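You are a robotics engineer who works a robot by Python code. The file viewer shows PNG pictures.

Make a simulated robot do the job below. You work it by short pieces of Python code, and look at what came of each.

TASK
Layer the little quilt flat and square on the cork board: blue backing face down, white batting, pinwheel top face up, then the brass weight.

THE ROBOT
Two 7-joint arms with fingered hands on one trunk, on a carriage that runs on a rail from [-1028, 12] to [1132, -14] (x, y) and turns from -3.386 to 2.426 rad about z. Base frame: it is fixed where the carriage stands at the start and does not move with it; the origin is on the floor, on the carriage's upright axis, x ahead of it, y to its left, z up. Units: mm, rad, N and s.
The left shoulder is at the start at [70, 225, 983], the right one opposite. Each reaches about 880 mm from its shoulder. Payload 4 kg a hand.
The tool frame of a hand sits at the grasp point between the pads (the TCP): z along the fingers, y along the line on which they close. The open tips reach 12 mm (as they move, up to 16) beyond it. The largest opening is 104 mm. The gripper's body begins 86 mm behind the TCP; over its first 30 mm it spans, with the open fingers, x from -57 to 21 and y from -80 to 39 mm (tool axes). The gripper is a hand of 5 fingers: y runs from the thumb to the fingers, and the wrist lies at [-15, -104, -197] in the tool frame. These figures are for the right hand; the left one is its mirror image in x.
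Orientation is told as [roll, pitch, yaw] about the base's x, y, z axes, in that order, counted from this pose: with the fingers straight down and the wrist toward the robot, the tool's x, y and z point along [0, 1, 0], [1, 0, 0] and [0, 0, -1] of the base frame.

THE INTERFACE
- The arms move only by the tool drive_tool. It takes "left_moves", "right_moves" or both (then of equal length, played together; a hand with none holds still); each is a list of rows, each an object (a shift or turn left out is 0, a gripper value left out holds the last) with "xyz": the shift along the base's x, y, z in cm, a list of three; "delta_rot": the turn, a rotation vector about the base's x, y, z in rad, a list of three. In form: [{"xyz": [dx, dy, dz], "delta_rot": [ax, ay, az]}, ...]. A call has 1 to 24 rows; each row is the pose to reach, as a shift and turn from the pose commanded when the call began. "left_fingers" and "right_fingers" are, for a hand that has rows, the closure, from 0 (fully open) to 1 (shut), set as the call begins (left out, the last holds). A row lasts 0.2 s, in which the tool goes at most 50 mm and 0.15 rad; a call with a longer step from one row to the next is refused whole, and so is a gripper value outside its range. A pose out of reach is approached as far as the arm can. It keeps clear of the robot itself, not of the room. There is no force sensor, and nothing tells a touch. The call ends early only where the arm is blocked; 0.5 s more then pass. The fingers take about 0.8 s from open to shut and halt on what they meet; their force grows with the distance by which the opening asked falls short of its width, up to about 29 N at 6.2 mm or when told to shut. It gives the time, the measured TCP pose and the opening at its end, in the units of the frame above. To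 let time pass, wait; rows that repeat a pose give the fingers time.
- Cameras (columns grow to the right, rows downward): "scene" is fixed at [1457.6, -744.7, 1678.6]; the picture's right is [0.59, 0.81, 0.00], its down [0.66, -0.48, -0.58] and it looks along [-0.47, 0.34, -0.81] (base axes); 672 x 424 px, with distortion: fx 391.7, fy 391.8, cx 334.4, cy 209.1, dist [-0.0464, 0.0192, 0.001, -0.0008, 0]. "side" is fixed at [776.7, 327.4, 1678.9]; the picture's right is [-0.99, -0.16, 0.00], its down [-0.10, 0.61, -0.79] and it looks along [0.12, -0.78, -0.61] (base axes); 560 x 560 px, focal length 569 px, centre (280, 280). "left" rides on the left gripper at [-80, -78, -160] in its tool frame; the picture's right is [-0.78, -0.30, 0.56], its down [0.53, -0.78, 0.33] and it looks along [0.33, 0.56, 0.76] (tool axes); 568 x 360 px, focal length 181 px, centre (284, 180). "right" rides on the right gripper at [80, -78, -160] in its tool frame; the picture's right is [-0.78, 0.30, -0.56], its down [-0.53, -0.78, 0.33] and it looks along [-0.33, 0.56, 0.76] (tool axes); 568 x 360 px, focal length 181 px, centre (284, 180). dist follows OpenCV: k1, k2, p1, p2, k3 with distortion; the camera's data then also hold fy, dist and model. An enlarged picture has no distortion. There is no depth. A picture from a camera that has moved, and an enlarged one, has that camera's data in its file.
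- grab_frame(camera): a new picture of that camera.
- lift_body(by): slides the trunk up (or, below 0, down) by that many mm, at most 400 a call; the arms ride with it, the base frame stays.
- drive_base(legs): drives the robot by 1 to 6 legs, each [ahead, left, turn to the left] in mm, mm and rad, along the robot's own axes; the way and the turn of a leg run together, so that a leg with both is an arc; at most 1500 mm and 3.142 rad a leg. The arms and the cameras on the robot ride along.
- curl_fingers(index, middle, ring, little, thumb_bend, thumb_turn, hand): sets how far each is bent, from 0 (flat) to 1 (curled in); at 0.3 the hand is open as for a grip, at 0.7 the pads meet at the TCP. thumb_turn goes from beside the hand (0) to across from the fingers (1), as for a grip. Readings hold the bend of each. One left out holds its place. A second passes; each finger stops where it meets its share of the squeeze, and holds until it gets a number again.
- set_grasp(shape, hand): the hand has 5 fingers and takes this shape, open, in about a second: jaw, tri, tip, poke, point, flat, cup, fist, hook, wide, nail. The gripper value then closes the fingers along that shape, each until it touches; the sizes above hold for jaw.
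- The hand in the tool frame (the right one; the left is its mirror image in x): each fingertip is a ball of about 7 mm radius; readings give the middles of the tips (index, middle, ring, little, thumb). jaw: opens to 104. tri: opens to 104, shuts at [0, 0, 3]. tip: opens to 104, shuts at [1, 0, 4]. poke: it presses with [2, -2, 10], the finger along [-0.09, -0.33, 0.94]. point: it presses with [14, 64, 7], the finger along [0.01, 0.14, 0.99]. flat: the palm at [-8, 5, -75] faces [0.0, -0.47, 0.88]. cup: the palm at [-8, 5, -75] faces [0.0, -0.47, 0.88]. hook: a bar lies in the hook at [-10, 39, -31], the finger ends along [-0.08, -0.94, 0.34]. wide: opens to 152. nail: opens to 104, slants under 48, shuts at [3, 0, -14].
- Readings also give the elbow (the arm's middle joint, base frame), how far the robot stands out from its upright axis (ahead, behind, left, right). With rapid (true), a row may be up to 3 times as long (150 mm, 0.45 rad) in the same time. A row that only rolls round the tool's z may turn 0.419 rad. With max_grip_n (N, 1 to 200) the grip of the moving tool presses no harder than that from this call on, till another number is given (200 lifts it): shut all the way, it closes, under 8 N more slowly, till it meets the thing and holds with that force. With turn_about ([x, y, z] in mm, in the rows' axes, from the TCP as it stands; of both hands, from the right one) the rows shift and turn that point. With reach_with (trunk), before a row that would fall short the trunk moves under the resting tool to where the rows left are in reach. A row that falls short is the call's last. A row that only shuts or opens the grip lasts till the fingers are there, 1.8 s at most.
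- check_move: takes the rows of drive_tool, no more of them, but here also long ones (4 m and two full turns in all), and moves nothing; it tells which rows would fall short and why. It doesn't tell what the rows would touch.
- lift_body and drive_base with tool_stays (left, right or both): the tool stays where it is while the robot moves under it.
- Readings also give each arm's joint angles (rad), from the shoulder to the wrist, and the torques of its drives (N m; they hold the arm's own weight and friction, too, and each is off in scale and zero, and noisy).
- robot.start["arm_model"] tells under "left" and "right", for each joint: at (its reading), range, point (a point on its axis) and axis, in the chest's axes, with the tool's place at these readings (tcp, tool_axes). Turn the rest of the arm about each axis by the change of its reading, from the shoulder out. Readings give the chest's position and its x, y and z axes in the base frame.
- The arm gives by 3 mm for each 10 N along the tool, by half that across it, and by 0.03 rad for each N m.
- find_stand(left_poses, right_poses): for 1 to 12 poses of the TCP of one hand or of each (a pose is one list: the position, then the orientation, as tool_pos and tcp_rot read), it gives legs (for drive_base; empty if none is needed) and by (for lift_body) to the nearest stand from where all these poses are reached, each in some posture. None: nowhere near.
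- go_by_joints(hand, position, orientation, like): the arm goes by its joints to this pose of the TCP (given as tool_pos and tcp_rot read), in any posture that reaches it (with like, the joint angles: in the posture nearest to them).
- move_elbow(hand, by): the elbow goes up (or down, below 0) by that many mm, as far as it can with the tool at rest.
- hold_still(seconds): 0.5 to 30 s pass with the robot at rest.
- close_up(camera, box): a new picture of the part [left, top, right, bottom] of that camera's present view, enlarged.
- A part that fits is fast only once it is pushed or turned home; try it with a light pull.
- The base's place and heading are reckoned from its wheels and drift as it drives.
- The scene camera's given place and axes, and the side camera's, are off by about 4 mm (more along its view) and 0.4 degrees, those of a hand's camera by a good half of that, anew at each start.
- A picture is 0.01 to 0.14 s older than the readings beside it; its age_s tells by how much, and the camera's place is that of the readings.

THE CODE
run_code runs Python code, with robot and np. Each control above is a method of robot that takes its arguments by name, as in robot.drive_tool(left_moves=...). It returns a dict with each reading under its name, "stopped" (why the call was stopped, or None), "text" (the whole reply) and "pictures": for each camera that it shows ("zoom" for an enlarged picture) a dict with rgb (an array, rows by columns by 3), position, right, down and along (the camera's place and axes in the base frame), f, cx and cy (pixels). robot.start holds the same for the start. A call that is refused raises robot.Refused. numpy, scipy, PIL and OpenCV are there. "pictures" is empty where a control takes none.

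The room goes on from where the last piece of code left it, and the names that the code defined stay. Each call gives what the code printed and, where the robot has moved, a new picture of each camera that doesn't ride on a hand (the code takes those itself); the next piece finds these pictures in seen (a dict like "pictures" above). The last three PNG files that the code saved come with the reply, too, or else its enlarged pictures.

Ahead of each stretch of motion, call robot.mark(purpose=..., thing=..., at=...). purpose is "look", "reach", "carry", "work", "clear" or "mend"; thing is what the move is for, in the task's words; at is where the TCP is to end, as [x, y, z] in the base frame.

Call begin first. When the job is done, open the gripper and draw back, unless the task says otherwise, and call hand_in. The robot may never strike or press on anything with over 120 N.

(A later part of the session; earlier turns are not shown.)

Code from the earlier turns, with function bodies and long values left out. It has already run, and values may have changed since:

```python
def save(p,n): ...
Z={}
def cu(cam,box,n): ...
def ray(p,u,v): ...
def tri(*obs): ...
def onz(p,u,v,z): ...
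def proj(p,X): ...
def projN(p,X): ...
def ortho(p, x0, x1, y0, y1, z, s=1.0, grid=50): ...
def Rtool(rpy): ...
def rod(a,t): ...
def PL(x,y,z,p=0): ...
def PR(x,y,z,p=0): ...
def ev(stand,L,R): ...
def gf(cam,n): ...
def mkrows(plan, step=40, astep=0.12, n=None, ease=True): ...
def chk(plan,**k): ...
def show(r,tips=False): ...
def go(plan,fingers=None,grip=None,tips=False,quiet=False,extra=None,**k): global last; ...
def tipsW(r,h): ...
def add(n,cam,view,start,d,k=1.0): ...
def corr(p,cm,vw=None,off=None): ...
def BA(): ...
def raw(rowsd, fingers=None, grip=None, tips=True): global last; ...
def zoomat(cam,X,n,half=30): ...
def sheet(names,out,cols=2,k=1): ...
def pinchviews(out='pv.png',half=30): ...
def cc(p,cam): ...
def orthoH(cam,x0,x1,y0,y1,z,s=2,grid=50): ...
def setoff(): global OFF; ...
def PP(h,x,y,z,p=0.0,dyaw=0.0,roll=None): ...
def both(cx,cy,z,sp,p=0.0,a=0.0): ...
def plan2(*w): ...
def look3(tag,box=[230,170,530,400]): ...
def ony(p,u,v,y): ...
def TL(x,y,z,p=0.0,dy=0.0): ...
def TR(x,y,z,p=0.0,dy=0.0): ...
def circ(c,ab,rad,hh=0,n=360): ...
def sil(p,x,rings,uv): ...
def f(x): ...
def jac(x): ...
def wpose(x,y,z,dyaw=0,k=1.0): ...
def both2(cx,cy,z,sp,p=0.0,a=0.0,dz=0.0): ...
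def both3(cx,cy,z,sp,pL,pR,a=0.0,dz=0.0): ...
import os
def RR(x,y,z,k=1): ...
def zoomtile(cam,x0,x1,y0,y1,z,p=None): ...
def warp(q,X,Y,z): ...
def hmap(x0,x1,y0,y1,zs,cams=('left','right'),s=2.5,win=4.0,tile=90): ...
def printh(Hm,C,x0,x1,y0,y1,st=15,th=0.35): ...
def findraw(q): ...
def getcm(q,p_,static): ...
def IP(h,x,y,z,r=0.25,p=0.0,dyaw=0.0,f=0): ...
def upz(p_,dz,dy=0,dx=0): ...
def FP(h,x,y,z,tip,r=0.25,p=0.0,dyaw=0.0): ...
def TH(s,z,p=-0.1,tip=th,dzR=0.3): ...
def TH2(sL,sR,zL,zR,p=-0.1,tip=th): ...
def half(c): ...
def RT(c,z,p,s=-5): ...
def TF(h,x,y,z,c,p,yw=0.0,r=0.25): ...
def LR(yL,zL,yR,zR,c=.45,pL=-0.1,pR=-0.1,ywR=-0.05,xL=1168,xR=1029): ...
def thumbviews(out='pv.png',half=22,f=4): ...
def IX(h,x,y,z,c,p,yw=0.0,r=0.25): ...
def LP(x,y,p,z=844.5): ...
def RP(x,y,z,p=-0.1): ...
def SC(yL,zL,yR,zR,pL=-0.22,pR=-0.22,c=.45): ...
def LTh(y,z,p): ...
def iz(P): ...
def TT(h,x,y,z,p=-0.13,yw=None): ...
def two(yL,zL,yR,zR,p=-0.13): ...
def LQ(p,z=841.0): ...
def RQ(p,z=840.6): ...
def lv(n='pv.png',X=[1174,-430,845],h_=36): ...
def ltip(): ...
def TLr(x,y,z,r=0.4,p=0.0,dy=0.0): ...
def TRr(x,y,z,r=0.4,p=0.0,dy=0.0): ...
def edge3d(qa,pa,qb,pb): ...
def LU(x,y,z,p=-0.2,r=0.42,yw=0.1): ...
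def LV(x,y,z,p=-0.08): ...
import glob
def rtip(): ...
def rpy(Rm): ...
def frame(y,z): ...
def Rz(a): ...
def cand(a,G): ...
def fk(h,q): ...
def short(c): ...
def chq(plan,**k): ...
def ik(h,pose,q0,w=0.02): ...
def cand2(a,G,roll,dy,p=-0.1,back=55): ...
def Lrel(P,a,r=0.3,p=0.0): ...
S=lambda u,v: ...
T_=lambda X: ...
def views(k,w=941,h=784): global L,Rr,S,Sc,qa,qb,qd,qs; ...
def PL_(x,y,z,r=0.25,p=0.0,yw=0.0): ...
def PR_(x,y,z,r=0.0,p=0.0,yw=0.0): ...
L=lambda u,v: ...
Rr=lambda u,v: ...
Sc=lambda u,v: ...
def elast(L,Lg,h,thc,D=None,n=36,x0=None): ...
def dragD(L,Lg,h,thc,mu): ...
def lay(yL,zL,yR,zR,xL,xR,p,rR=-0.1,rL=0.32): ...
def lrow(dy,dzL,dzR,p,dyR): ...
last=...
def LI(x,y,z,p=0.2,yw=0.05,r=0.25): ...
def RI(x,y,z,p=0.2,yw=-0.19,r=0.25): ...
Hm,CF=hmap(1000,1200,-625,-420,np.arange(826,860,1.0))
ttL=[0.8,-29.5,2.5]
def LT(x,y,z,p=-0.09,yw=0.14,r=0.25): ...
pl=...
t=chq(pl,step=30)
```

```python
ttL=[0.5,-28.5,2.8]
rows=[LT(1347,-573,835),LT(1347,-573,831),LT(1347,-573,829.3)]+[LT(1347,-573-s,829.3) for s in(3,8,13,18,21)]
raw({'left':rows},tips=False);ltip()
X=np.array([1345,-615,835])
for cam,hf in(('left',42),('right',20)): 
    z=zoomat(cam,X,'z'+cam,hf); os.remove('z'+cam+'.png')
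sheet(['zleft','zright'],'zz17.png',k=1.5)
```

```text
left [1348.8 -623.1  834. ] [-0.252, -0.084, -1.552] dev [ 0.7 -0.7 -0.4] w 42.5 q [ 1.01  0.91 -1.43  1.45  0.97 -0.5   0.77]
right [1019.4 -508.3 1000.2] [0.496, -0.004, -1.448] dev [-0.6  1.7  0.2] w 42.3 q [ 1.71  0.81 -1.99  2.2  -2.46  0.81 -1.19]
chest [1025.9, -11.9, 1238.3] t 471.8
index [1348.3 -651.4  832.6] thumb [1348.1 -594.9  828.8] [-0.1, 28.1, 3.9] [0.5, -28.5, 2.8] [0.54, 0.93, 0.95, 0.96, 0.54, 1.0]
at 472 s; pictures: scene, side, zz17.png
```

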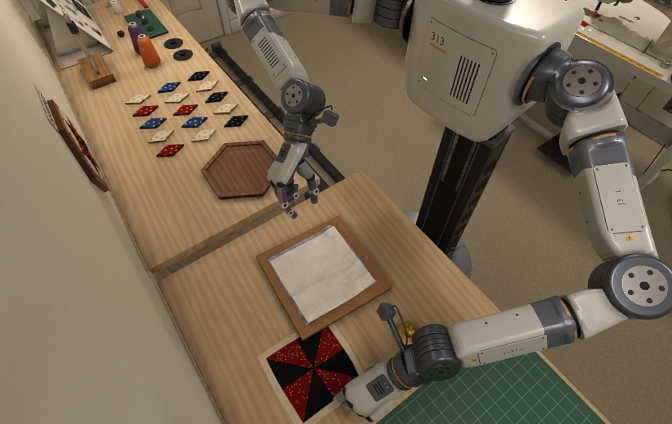

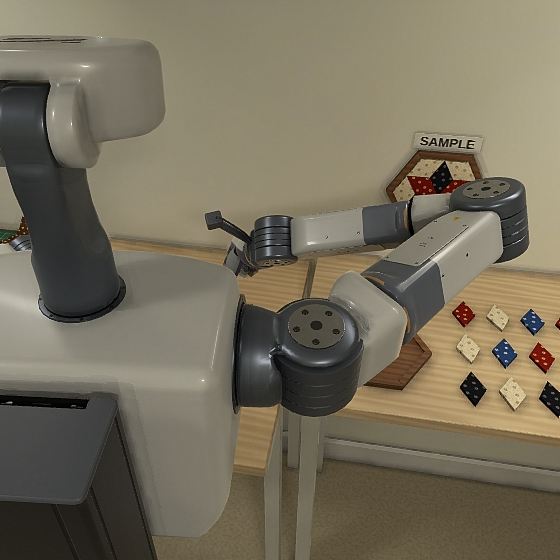

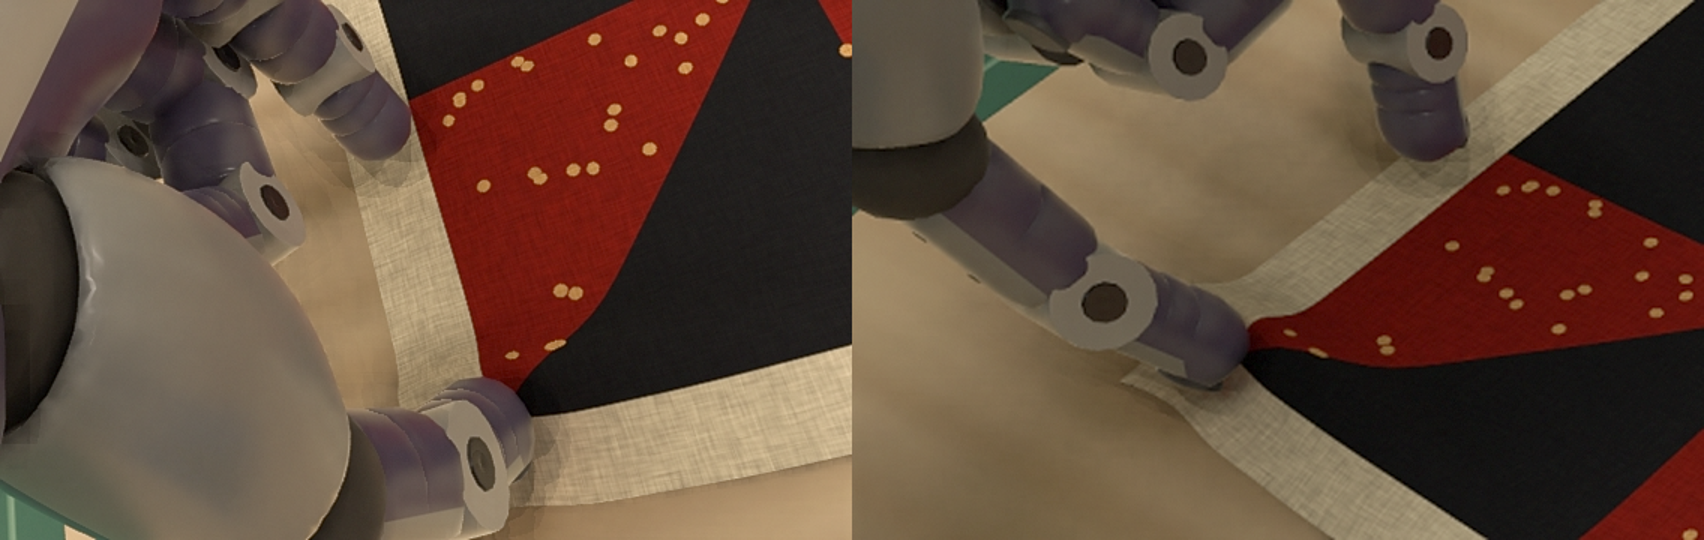

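```python
sheet([orthoH(c,1160,1400,-790,-540,822,2.7,20) for c in('scene','left','right')],'o.png',cols=3)
```

```text
at 472 s; pictures: o.png
```

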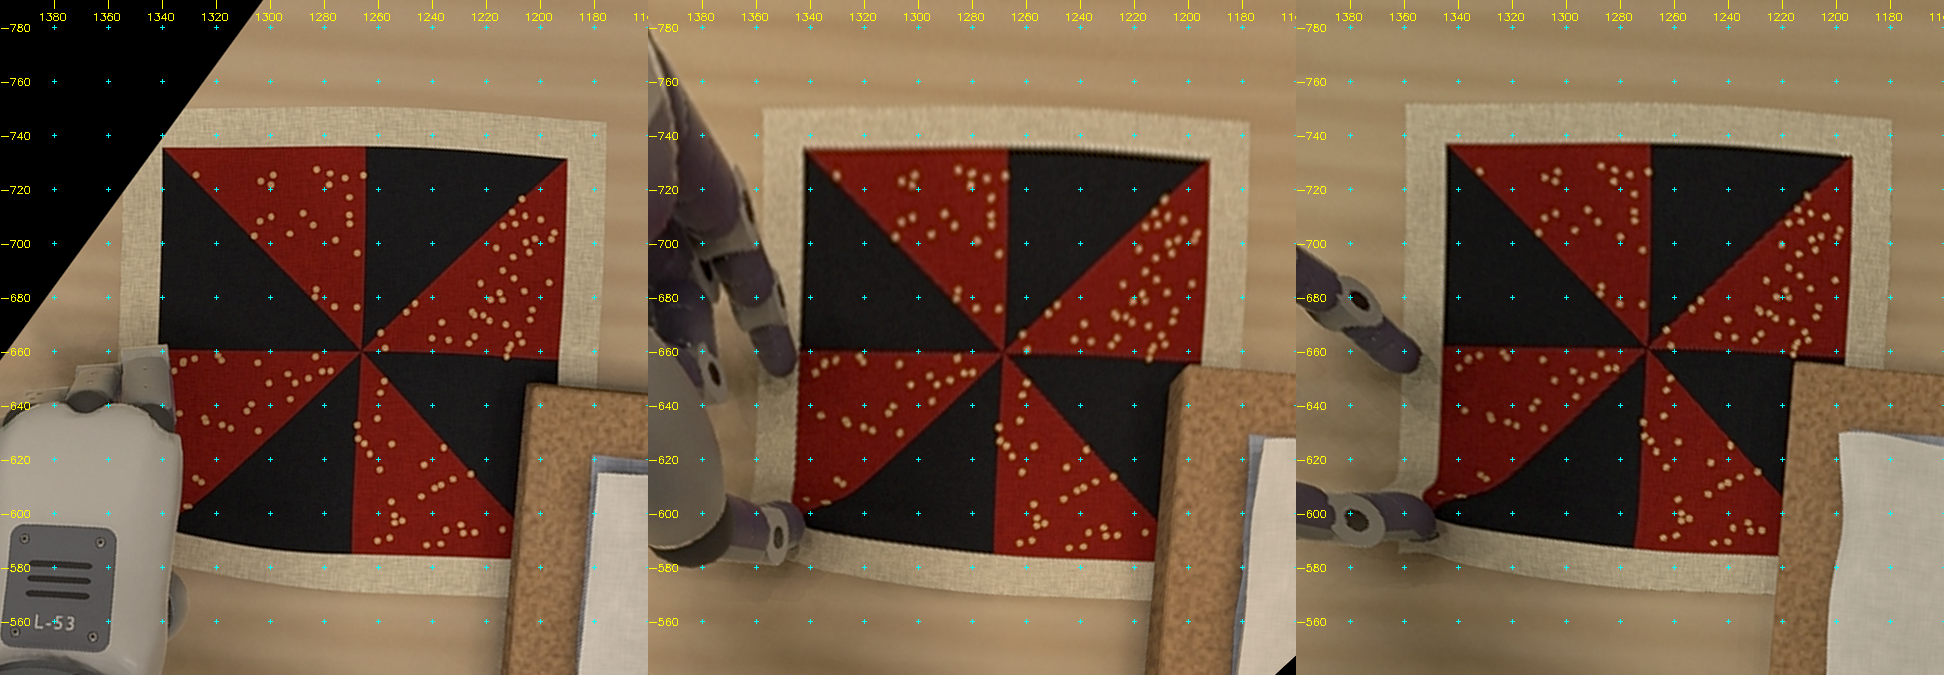

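View /workdir/runs/start0/o.png

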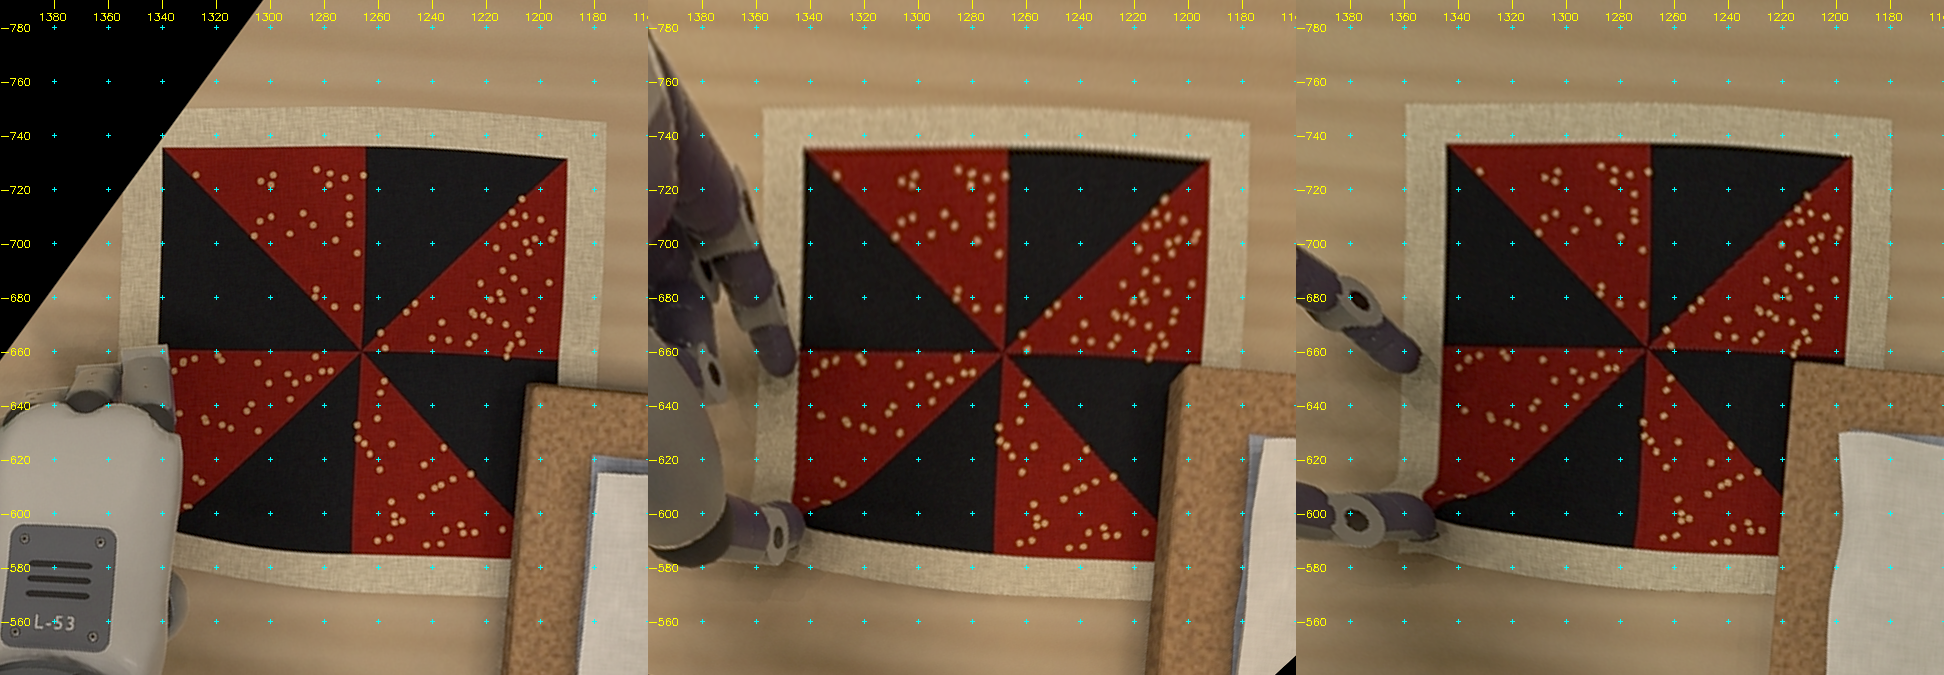

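```python
Hm,CF=hmap(1300,1365,-650,-580,np.arange(816,845,0.5),win=2.5)
printh(Hm,CF,1300,1365,-650,-580,4,0.5)
for f_ in glob.glob('*_zoom.png'): os.remove(f_)
X=np.array([1345,-603,828])
for cam,hf in(('left',22),('right',12)): 
    z=zoomat(cam,X,'z'+cam,hf); os.remove('z'+cam+'.png')
sheet(['zleft','zright'],'zz18.png',k=1.5)
```

```text
1360 1356 1352 1348 1344 1340 1336 1332 1328 1324 1320 1316 1312 1308 1304
-645 -6.0    .    . -6.5 -6.0 -6.0 13.5 -2.5 -2.0  0.0    .    .    .    .    .
-641 -6.0    .    . -6.5 -6.0 -6.0 13.5    . -14.0 -14.0    . -5.5 -5.0    .    .
-637 -6.0 -6.0    . -6.5 -6.0 -6.0    .    . -14.0    . 13.5 13.0    .    . -6.0
-633 -6.0 -6.0    . -6.5 -6.0 -6.0    . -14.0 -14.0    .    .    .    .    .    .
-629 -6.0 -6.0    . -6.0 -6.0 -6.0    . -7.5 -14.0 -12.0    .    .    .    .    .
-625 -6.0 -6.0    . -6.0 -6.0 -6.0 -5.5    .    .    .    .    .    .    .    .
-621 -6.0 -6.0 -6.0 -6.0 -6.0 -6.0 -5.5    .    .    .    . -4.5 -4.0 -4.0 -4.0
-617 -5.5 -5.5 -5.5 -6.0 -6.0 -6.0 -5.0    .    .    . -4.5 -4.0 -4.0 -4.0 -4.0
-613 -5.0 -5.0    . -5.5 -6.0 -5.5 -5.0    .    .    . -4.0 -4.0 -4.0 -4.0 -3.5
-609    .    .    . 14.5 -4.5 -4.5    .    .    .    . -3.5 -4.0 -4.0 -3.5    .
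-605    .    .    .    . -1.5    .    .    .    .    . -3.0 -3.5 -3.0    .    .
-601    .    .    .    . -0.5 -14.0    .    .  1.0 -0.5 -2.0 -2.0    .    .    .
-597    .    .    . 14.5  0.0  0.5  2.0  4.5  1.5  1.5  1.0 -3.5 -3.5 -7.0 -7.0
-593    .    .    .    .    .    .    .    .    .  4.5  5.5  6.0  6.5  6.5  3.5
-589    .    .    .    .    .    .    .    .    .    .    . 12.5 14.0 14.0 14.5
-585    .    .    .    .    .    .    .    .    .    .    .    .    .    . 14.5
-581    .    .    .    .    .    .    .    .    .    .    .    .    .    .    .
at 472 s; pictures: zz18.png
```

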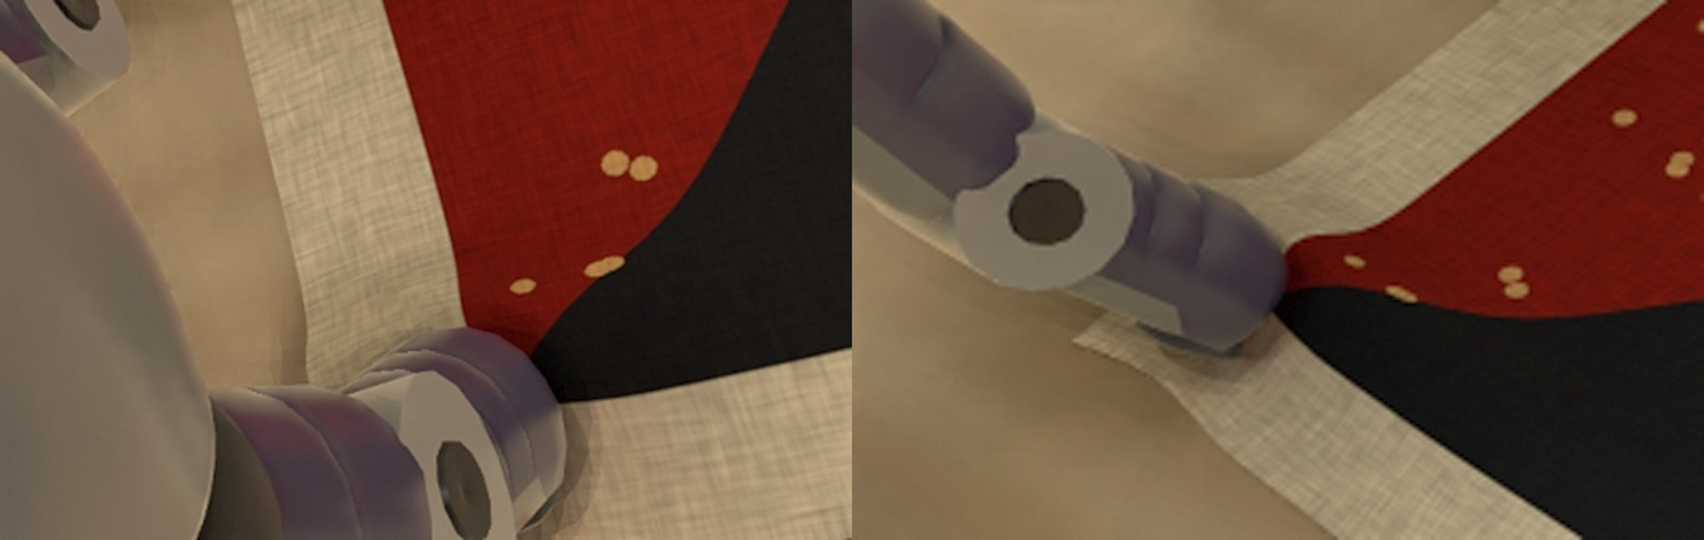

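View /workdir/runs/start0/zz18.png

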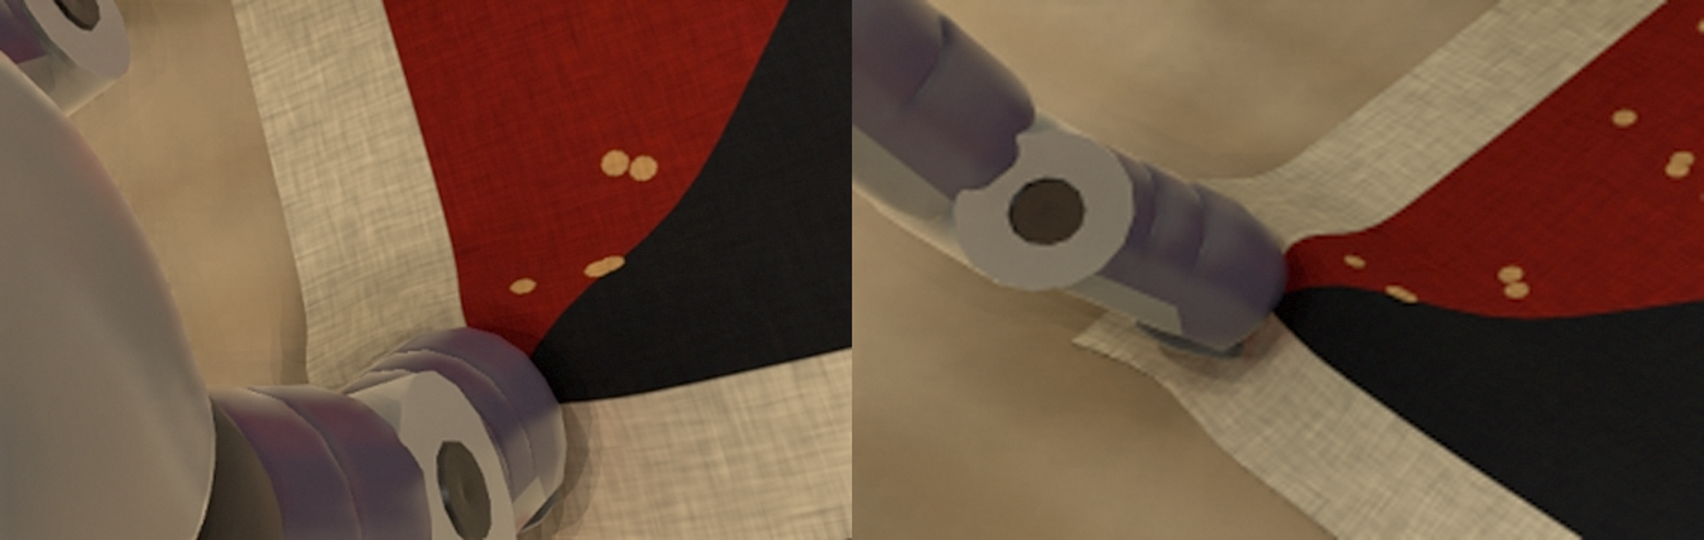

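```python
g1=LT(1347,-594,829.4,-0.035)
raw({'left':[g1]*2},tips=False);ltip()
raw({'left':[g1]*9},fingers={'left':1.0},grip=10,tips=False);ltip()
X=np.array([1345,-620,835])
for cam,hf in(('left',36),('right',18)): 
    z=zoomat(cam,X,'z'+cam,hf); os.remove('z'+cam+'.png')
sheet(['zleft','zright'],'zz19.png',k=1.5)
```

```text
left [1348.4 -623.4  833.7] [-0.252, -0.04, -1.552] dev [ 0.3 -0.7  0.8] w 40.8 q [ 1.06  0.89 -1.48  1.43  1.05 -0.53  0.73]
right [1019.4 -508.  1000.4] [0.496, -0.004, -1.448] dev [-0.6  2.   0.4] w 42.3 q [ 1.71  0.81 -1.99  2.2  -2.46  0.81 -1.19]
chest [1024.5, -10.8, 1239.9] t 473.3
index [1347.9 -651.6  831.1] thumb [1347.2 -595.2  829.4] [-0.1, 28.1, 3.9] [0.1, -28.4, 3.2] [0.54, 0.93, 0.95, 0.96, 0.56, 1.0]
left [1347.  -622.8  833.8] [-0.252, -0.04, -1.552] dev [-1.1 -0.1  0.9] w 0.0 q [ 1.06  0.89 -1.48  1.43  1.05 -0.52  0.73]
right [1019.1 -508.1 1000.3] [0.496, -0.004, -1.448] dev [-0.9  1.9  0.3] w 42.3 q [ 1.71  0.81 -1.99  2.2  -2.46  0.81 -1.19]
chest [1024.3, -10.9, 1239.9] t 477.3
index [1343.2 -624.9  830.7] thumb [1346.6 -618.   829.7] [-2.9, 1.9, 4.0] [0.7, -5.0, 3.9] [0.7, 1.0, 1.0, 1.0, 0.32, 1.0]
at 479 s; pictures: scene, side, zz19.png
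```

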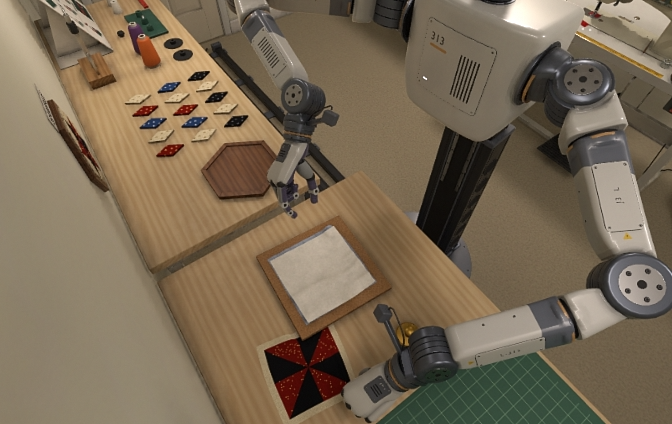

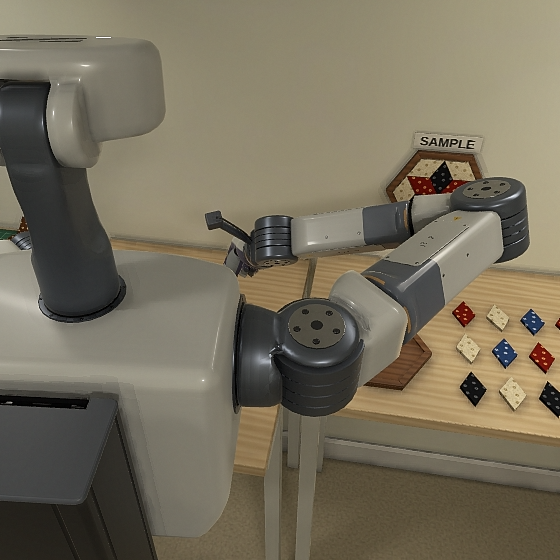

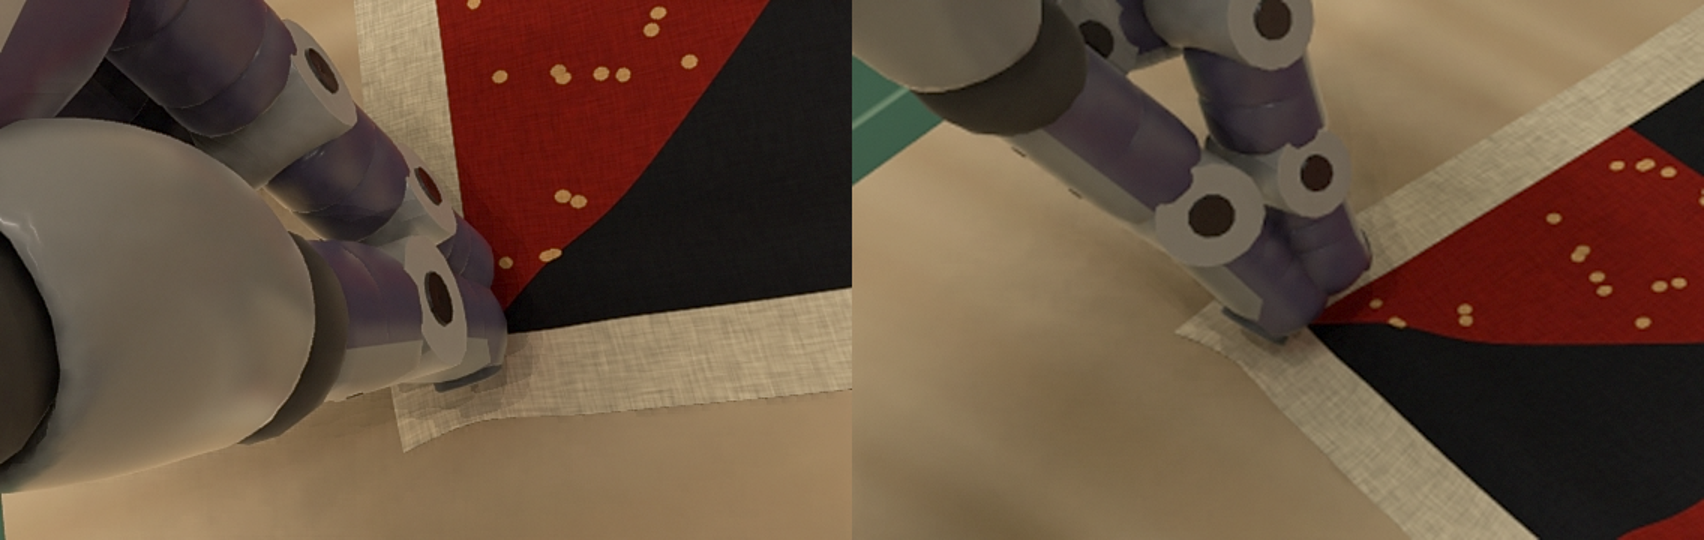

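```python
sheet([orthoH(c,1130,1400,-810,-540,822,2.4,20) for c in('scene','left','right')],'o.png',cols=3)
```

```text
at 482 s; pictures: o.png
```

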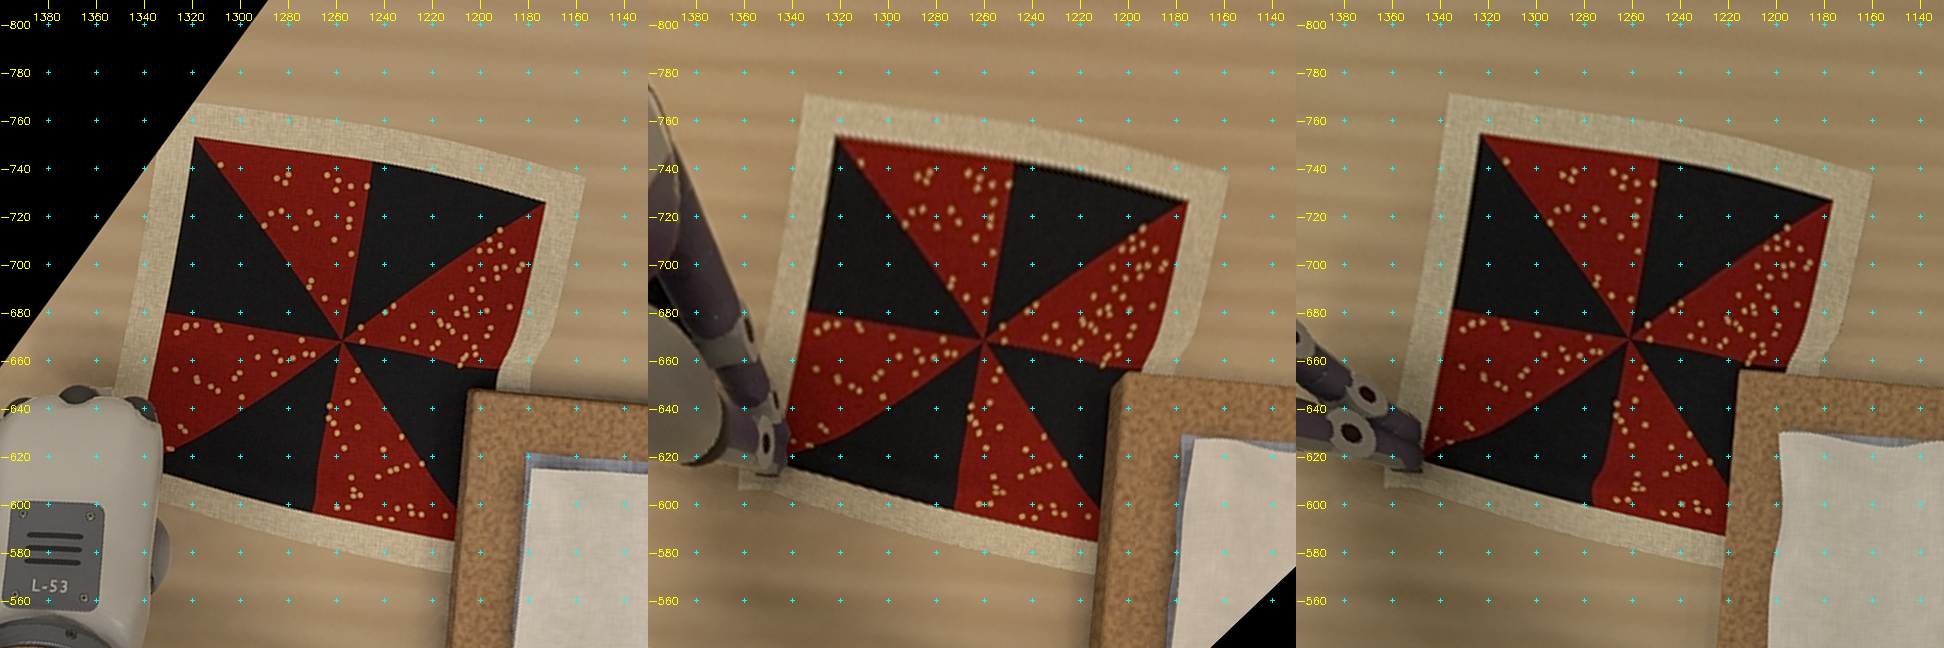

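View /workdir/runs/start0/o.png

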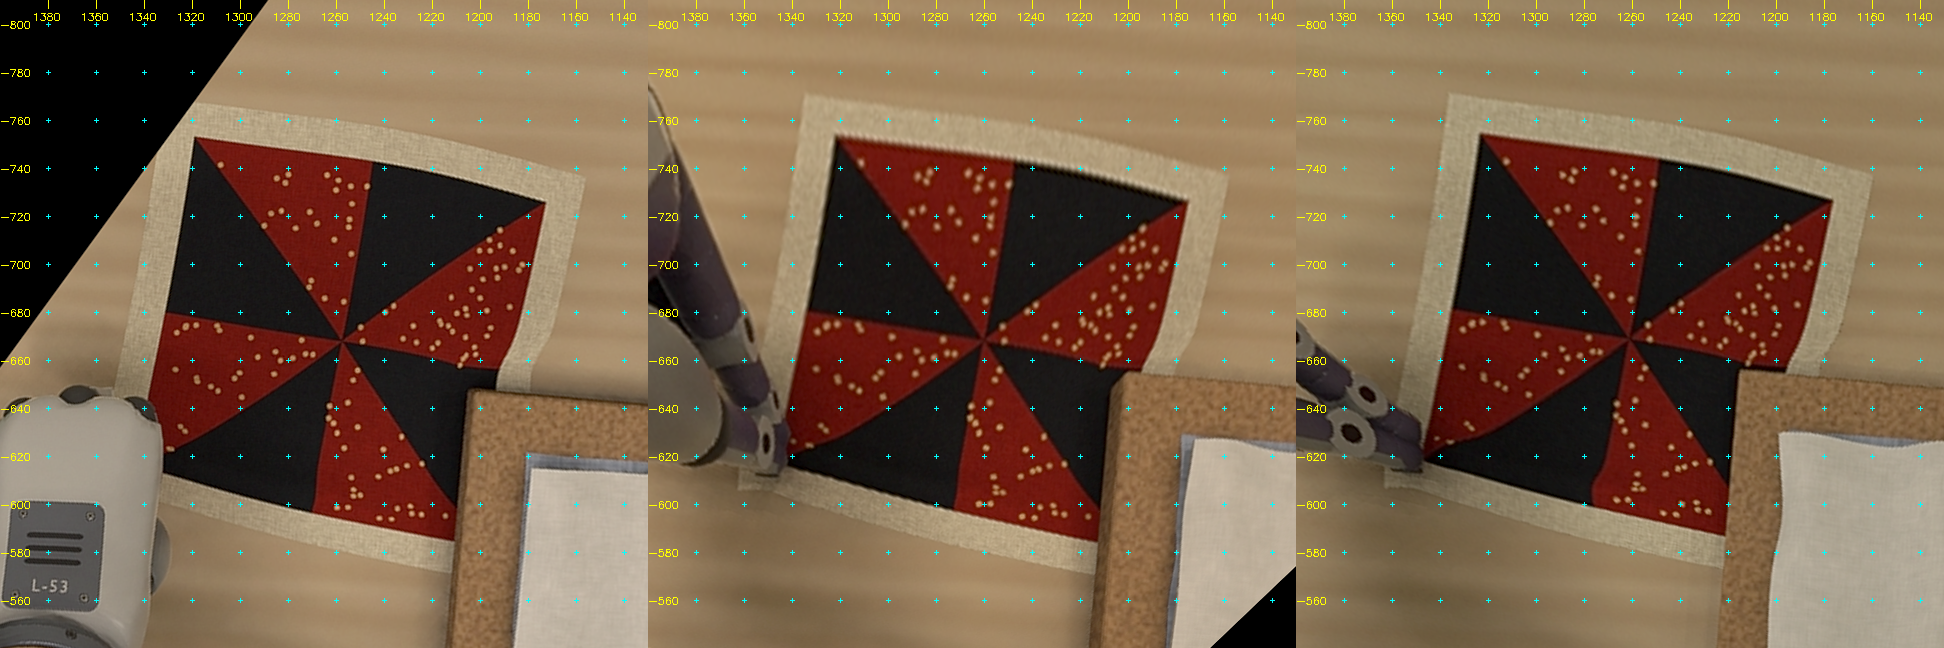

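```python
robot.mark(purpose='mend',thing='pinwheel top',at=[1343,-622,832])
def LC(x,y,z,p=0.0,yw=0.0,r=0.25): return FP('left',x,y,z,[0,0,3.4],r,p,yw)
g1=LC(1344,-622,830.6,-0.05,0.0)
raw({'left':[g1]*6},fingers={'left':0.48},tips=False)
for i in range(3):
    if last['left_gripper_width']<45: last=robot.hold_still(seconds=0.6);print(last['left_gripper_width'])
ltip()
X=np.array([1345,-620,828])
for cam,hf in(('left',48),('right',22)): 
    z=zoomat(cam,X,'z'+cam,hf); os.remove('z'+cam+'.png')
sheet(['zleft','zright'],'zz20.png',k=1.5)
```

```text
left [1345.9 -622.4  833.6] [-0.25, -0.048, -1.695] dev [ 0.7 -0.2  0. ] w 56.9 q [ 1.09  0.89 -1.51  1.37  1.34 -0.48  0.37]
right [1019.4 -508.  1000.4] [0.496, -0.004, -1.448] dev [-0.6  2.   0.4] w 42.3 q [ 1.71  0.81 -1.99  2.2  -2.46  0.81 -1.19]
chest [1024.6, -10.8, 1239.9] t 484.3
index [1340.7 -656.3  831.6] thumb [1349.6 -583.6  830.5] [0.0, 34.1, 3.8] [-0.8, -39.1, 1.5] [0.49, 0.93, 0.95, 0.96, 0.48, 1.0]
at 485 s; pictures: scene, side, zz20.png
```

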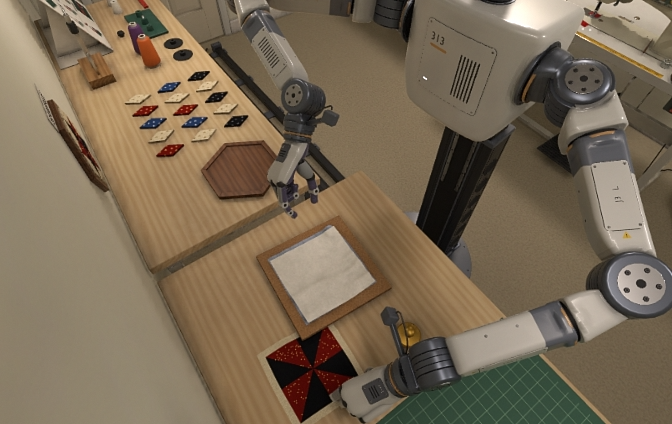

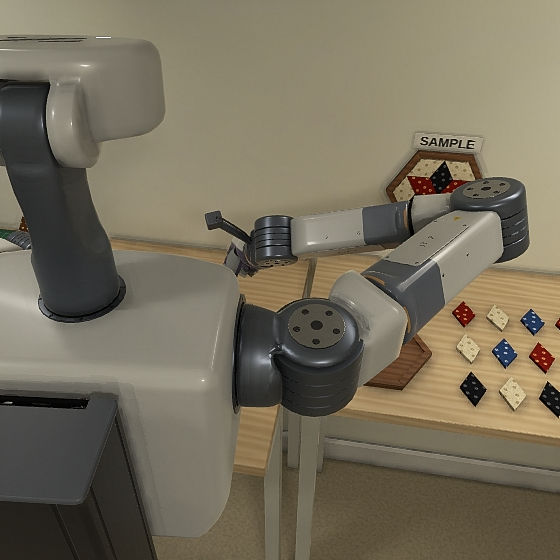

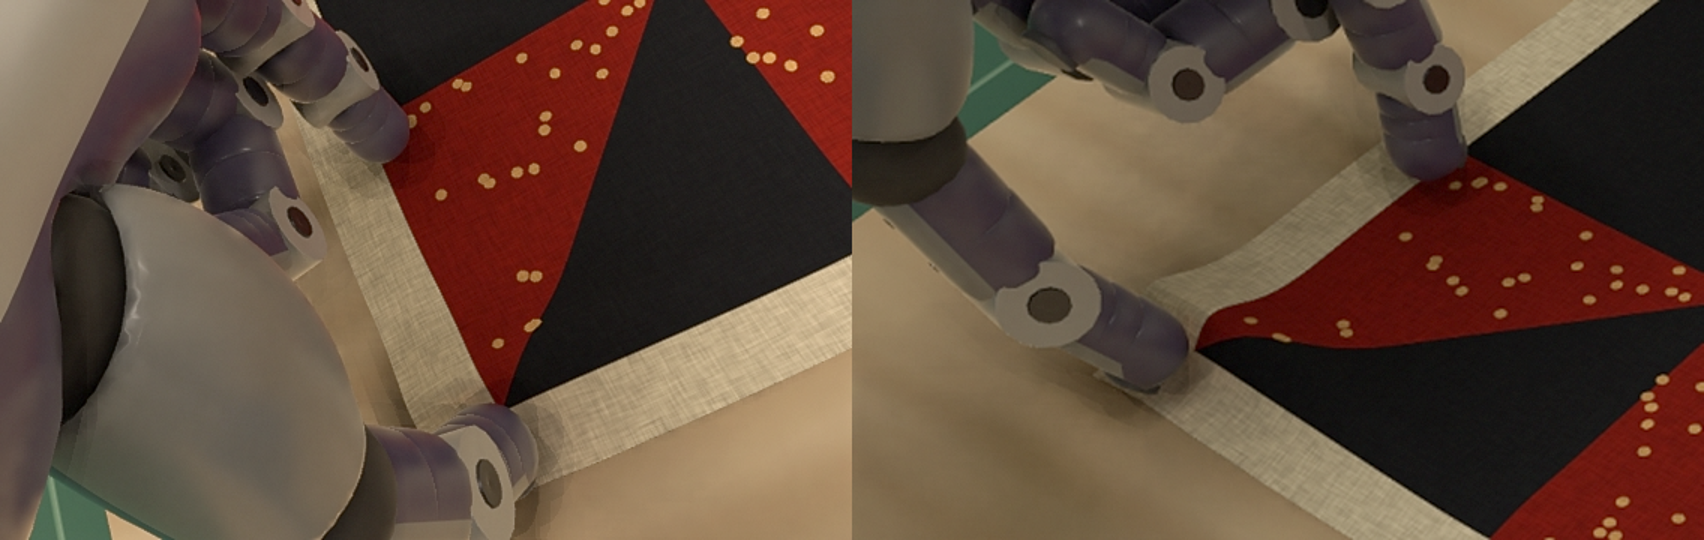

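```python
k=1.5;qa=cc(Z['zleft'],'left');qb=cc(Z['zright'],'right')
print([onz(qa,u/k,v/k,822.5) for u,v in[(540,487),(650,443),(850,357),(412,420),(385,350),(325,200)]])
print([onz(qb,(u-852)/k,v/k,822.5) for u,v in[(1095,375),(1160,408),(1300,497)]])
```

```text
[array([1347.2, -580.6,  822.5]), array([1327. , -577.8,  822.5]), array([1291.3, -573.7,  822.5]), array([1363.1, -602.2,  822.5]), array([1362.3, -617. ,  822.5]), array([1360.9, -653.9,  822.5])]
[array([1360.6, -583.6,  822.5]), array([1344.8, -583.3,  822.5]), array([1308.4, -579.3,  822.5])]
at 485 s; pictures: none, as the robot has not moved
```

```python
raw({'left':[LC(1344,-623,833,-0.04),LC(1344,-628,833,-0.03),LC(1344,-628,829.5,-0.03),LC(1344,-628,827.9,-0.03)]},tips=False);ltip()
g1=LC(1344,-628,828.1,-0.03)
if last['left_tool_pos'][2]<833.5:
    raw({'left':[g1]*8},fingers={'left':1.0},grip=10,tips=False);ltip()
X=np.array([1345,-628,835])
for cam,hf in(('left',42),('right',20)): 
    z=zoomat(cam,X,'z'+cam,hf); os.remove('z'+cam+'.png')
sheet(['zleft','zright'],'zz21.png',k=1.5)
```

```text
left [1345.6 -628.4  832.8] [-0.252, -0.033, -1.695] dev [ 0.5 -0.1  1.9] w 53.2 q [ 1.1   0.86 -1.51  1.33  1.38 -0.5   0.33]
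right [1019.4 -507.9 1000.5] [0.496, -0.004, -1.448] dev [-0.6  2.1  0.5] w 42.3 q [ 1.71  0.81 -1.99  2.2  -2.46  0.81 -1.19]
chest [1024.6, -10.6, 1240.0] t 486.2
index [1340.4 -662.2  830.2] thumb [1348.8 -595.2  828.4] [0.0, 34.1, 3.8] [-0.1, -33.5, 3.4] [0.49, 0.93, 0.95, 0.96, 0.5, 1.0]
left [1345.1 -630.1  833.8] [-0.252, -0.032, -1.693] dev [-0.  -1.8  2.7] w 0.0 q [ 1.1   0.86 -1.51  1.33  1.38 -0.5   0.33]
right [1019.7 -507.7 1001.2] [0.496, -0.004, -1.448] dev [-0.3  2.3  1.2] w 42.3 q [ 1.71  0.81 -1.99  2.2  -2.46  0.81 -1.19]
chest [1024.2, -10.3, 1239.9] t 490.4
index [1340.8 -630.7  831.6] thumb [1345.  -622.7  829.4] [-3.5, 1.0, 3.2] [0.1, -7.5, 4.3] [0.71, 1.0, 1.0, 1.0, 0.7, 1.0]
at 491 s; pictures: scene, side, zz21.png
```

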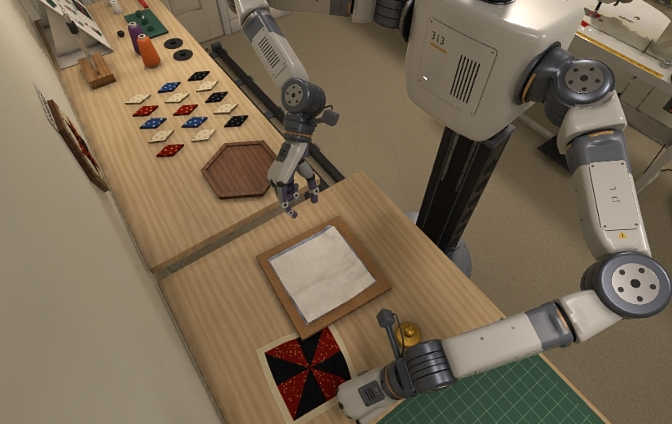

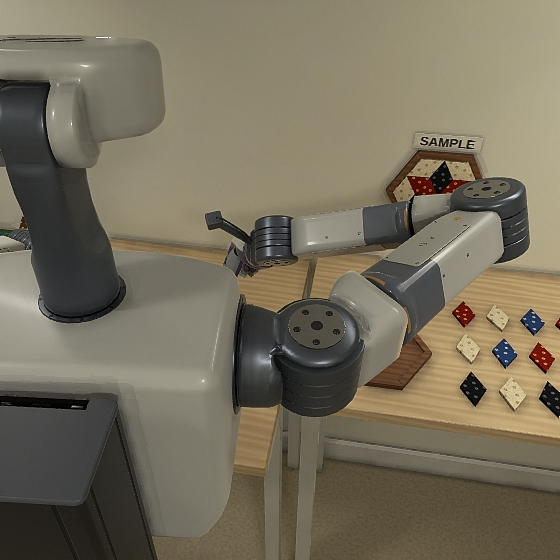

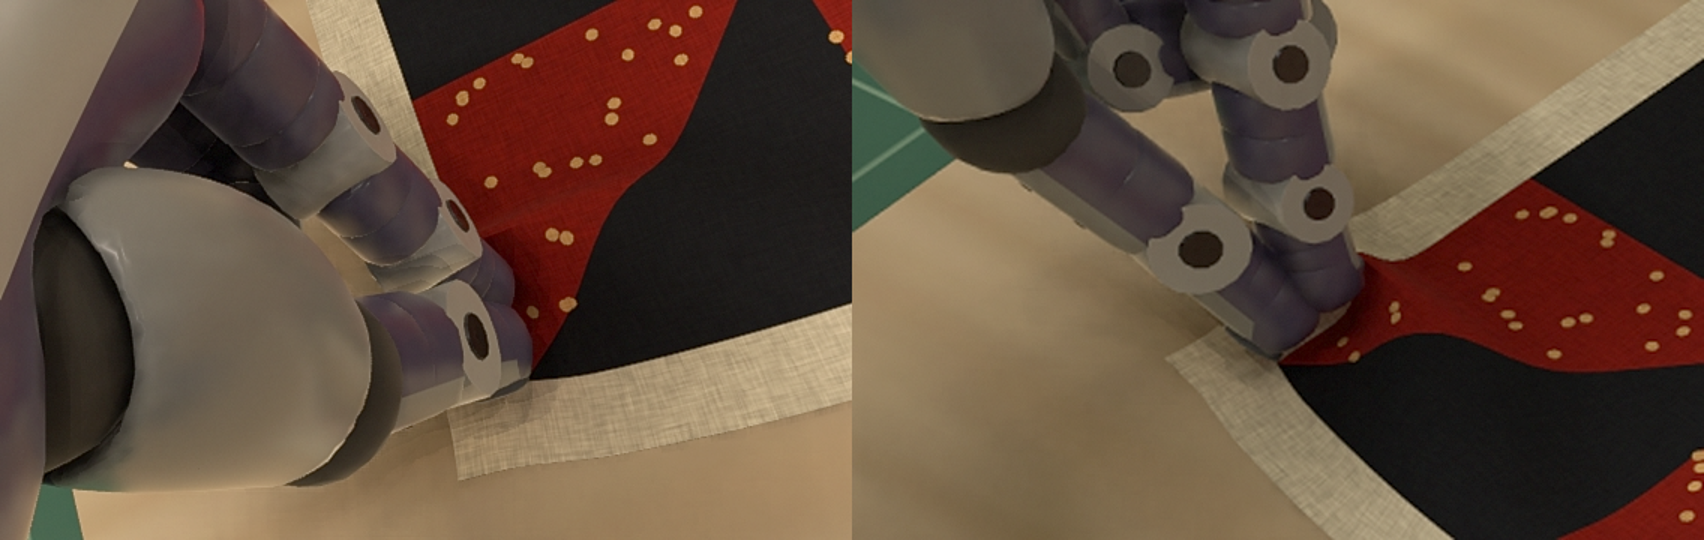

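```python
raw({'left':[LC(1344,-628,835,-0.03),LC(1344,-629,846,-0.02),LC(1343,-632,848,-0.01,-0.03)]},tips=False)
raw({'left':[LC(1342,-640,848,0,-0.06),LC(1340.5,-647,848,0.005,-0.08)]+[LC(1340.5,-647,847,0.005,-0.08)]*4},fingers={'left':0.6},tips=False)
for i in range(3):
    if last['left_gripper_width']<35: last=robot.hold_still(seconds=0.6);print(last['left_gripper_width'])
ltip()
X=np.array([1340,-645,828])
for cam,hf in(('left',48),('right',22)): 
    z=zoomat(cam,X,'z'+cam,hf); os.remove('z'+cam+'.png')
sheet(['zleft','zright'],'zz22.png',k=1.5)
sheet([orthoH(c,1270,1390,-720,-570,822.5,4,10) for c in('left','right')],'o.png',cols=2)
```

```text
left [1345.  -632.6  852.4] [-0.25, -0.009, -1.72] dev [ 0.9 -0.2  1.4] w 0.0 q [ 1.13  0.86 -1.49  1.33  1.43 -0.56  0.27]
right [1020.9 -509.9 1001. ] [0.496, -0.004, -1.448] dev [0.9 0.1 1. ] w 42.3 q [ 1.71  0.81 -1.99  2.2  -2.46  0.81 -1.19]
chest [1023.8, -13.0, 1239.4] t 491.8
left [1341.3 -647.2  848.7] [-0.25, 0.004, -1.774] dev [-0.3  0.3 -1.3] w 40.1 q [ 1.13  0.8  -1.46  1.22  1.55 -0.61  0.09]
right [1020.8 -509.6 1001. ] [0.496, -0.004, -1.448] dev [0.8 0.4 1. ] w 42.3 q [ 1.71  0.81 -1.99  2.2  -2.46  0.81 -1.19]
chest [1023.6, -12.7, 1239.4] t 493.3
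index [1334.2 -674.3  844.1] thumb [1345.8 -619.1  845.1] [-0.3, 28.0, 4.7] [-0.3, -28.4, 3.9] [0.53, 0.93, 0.95, 0.96, 0.54, 1.0]
at 493 s; pictures: scene, side, zz22.png, o.png
```

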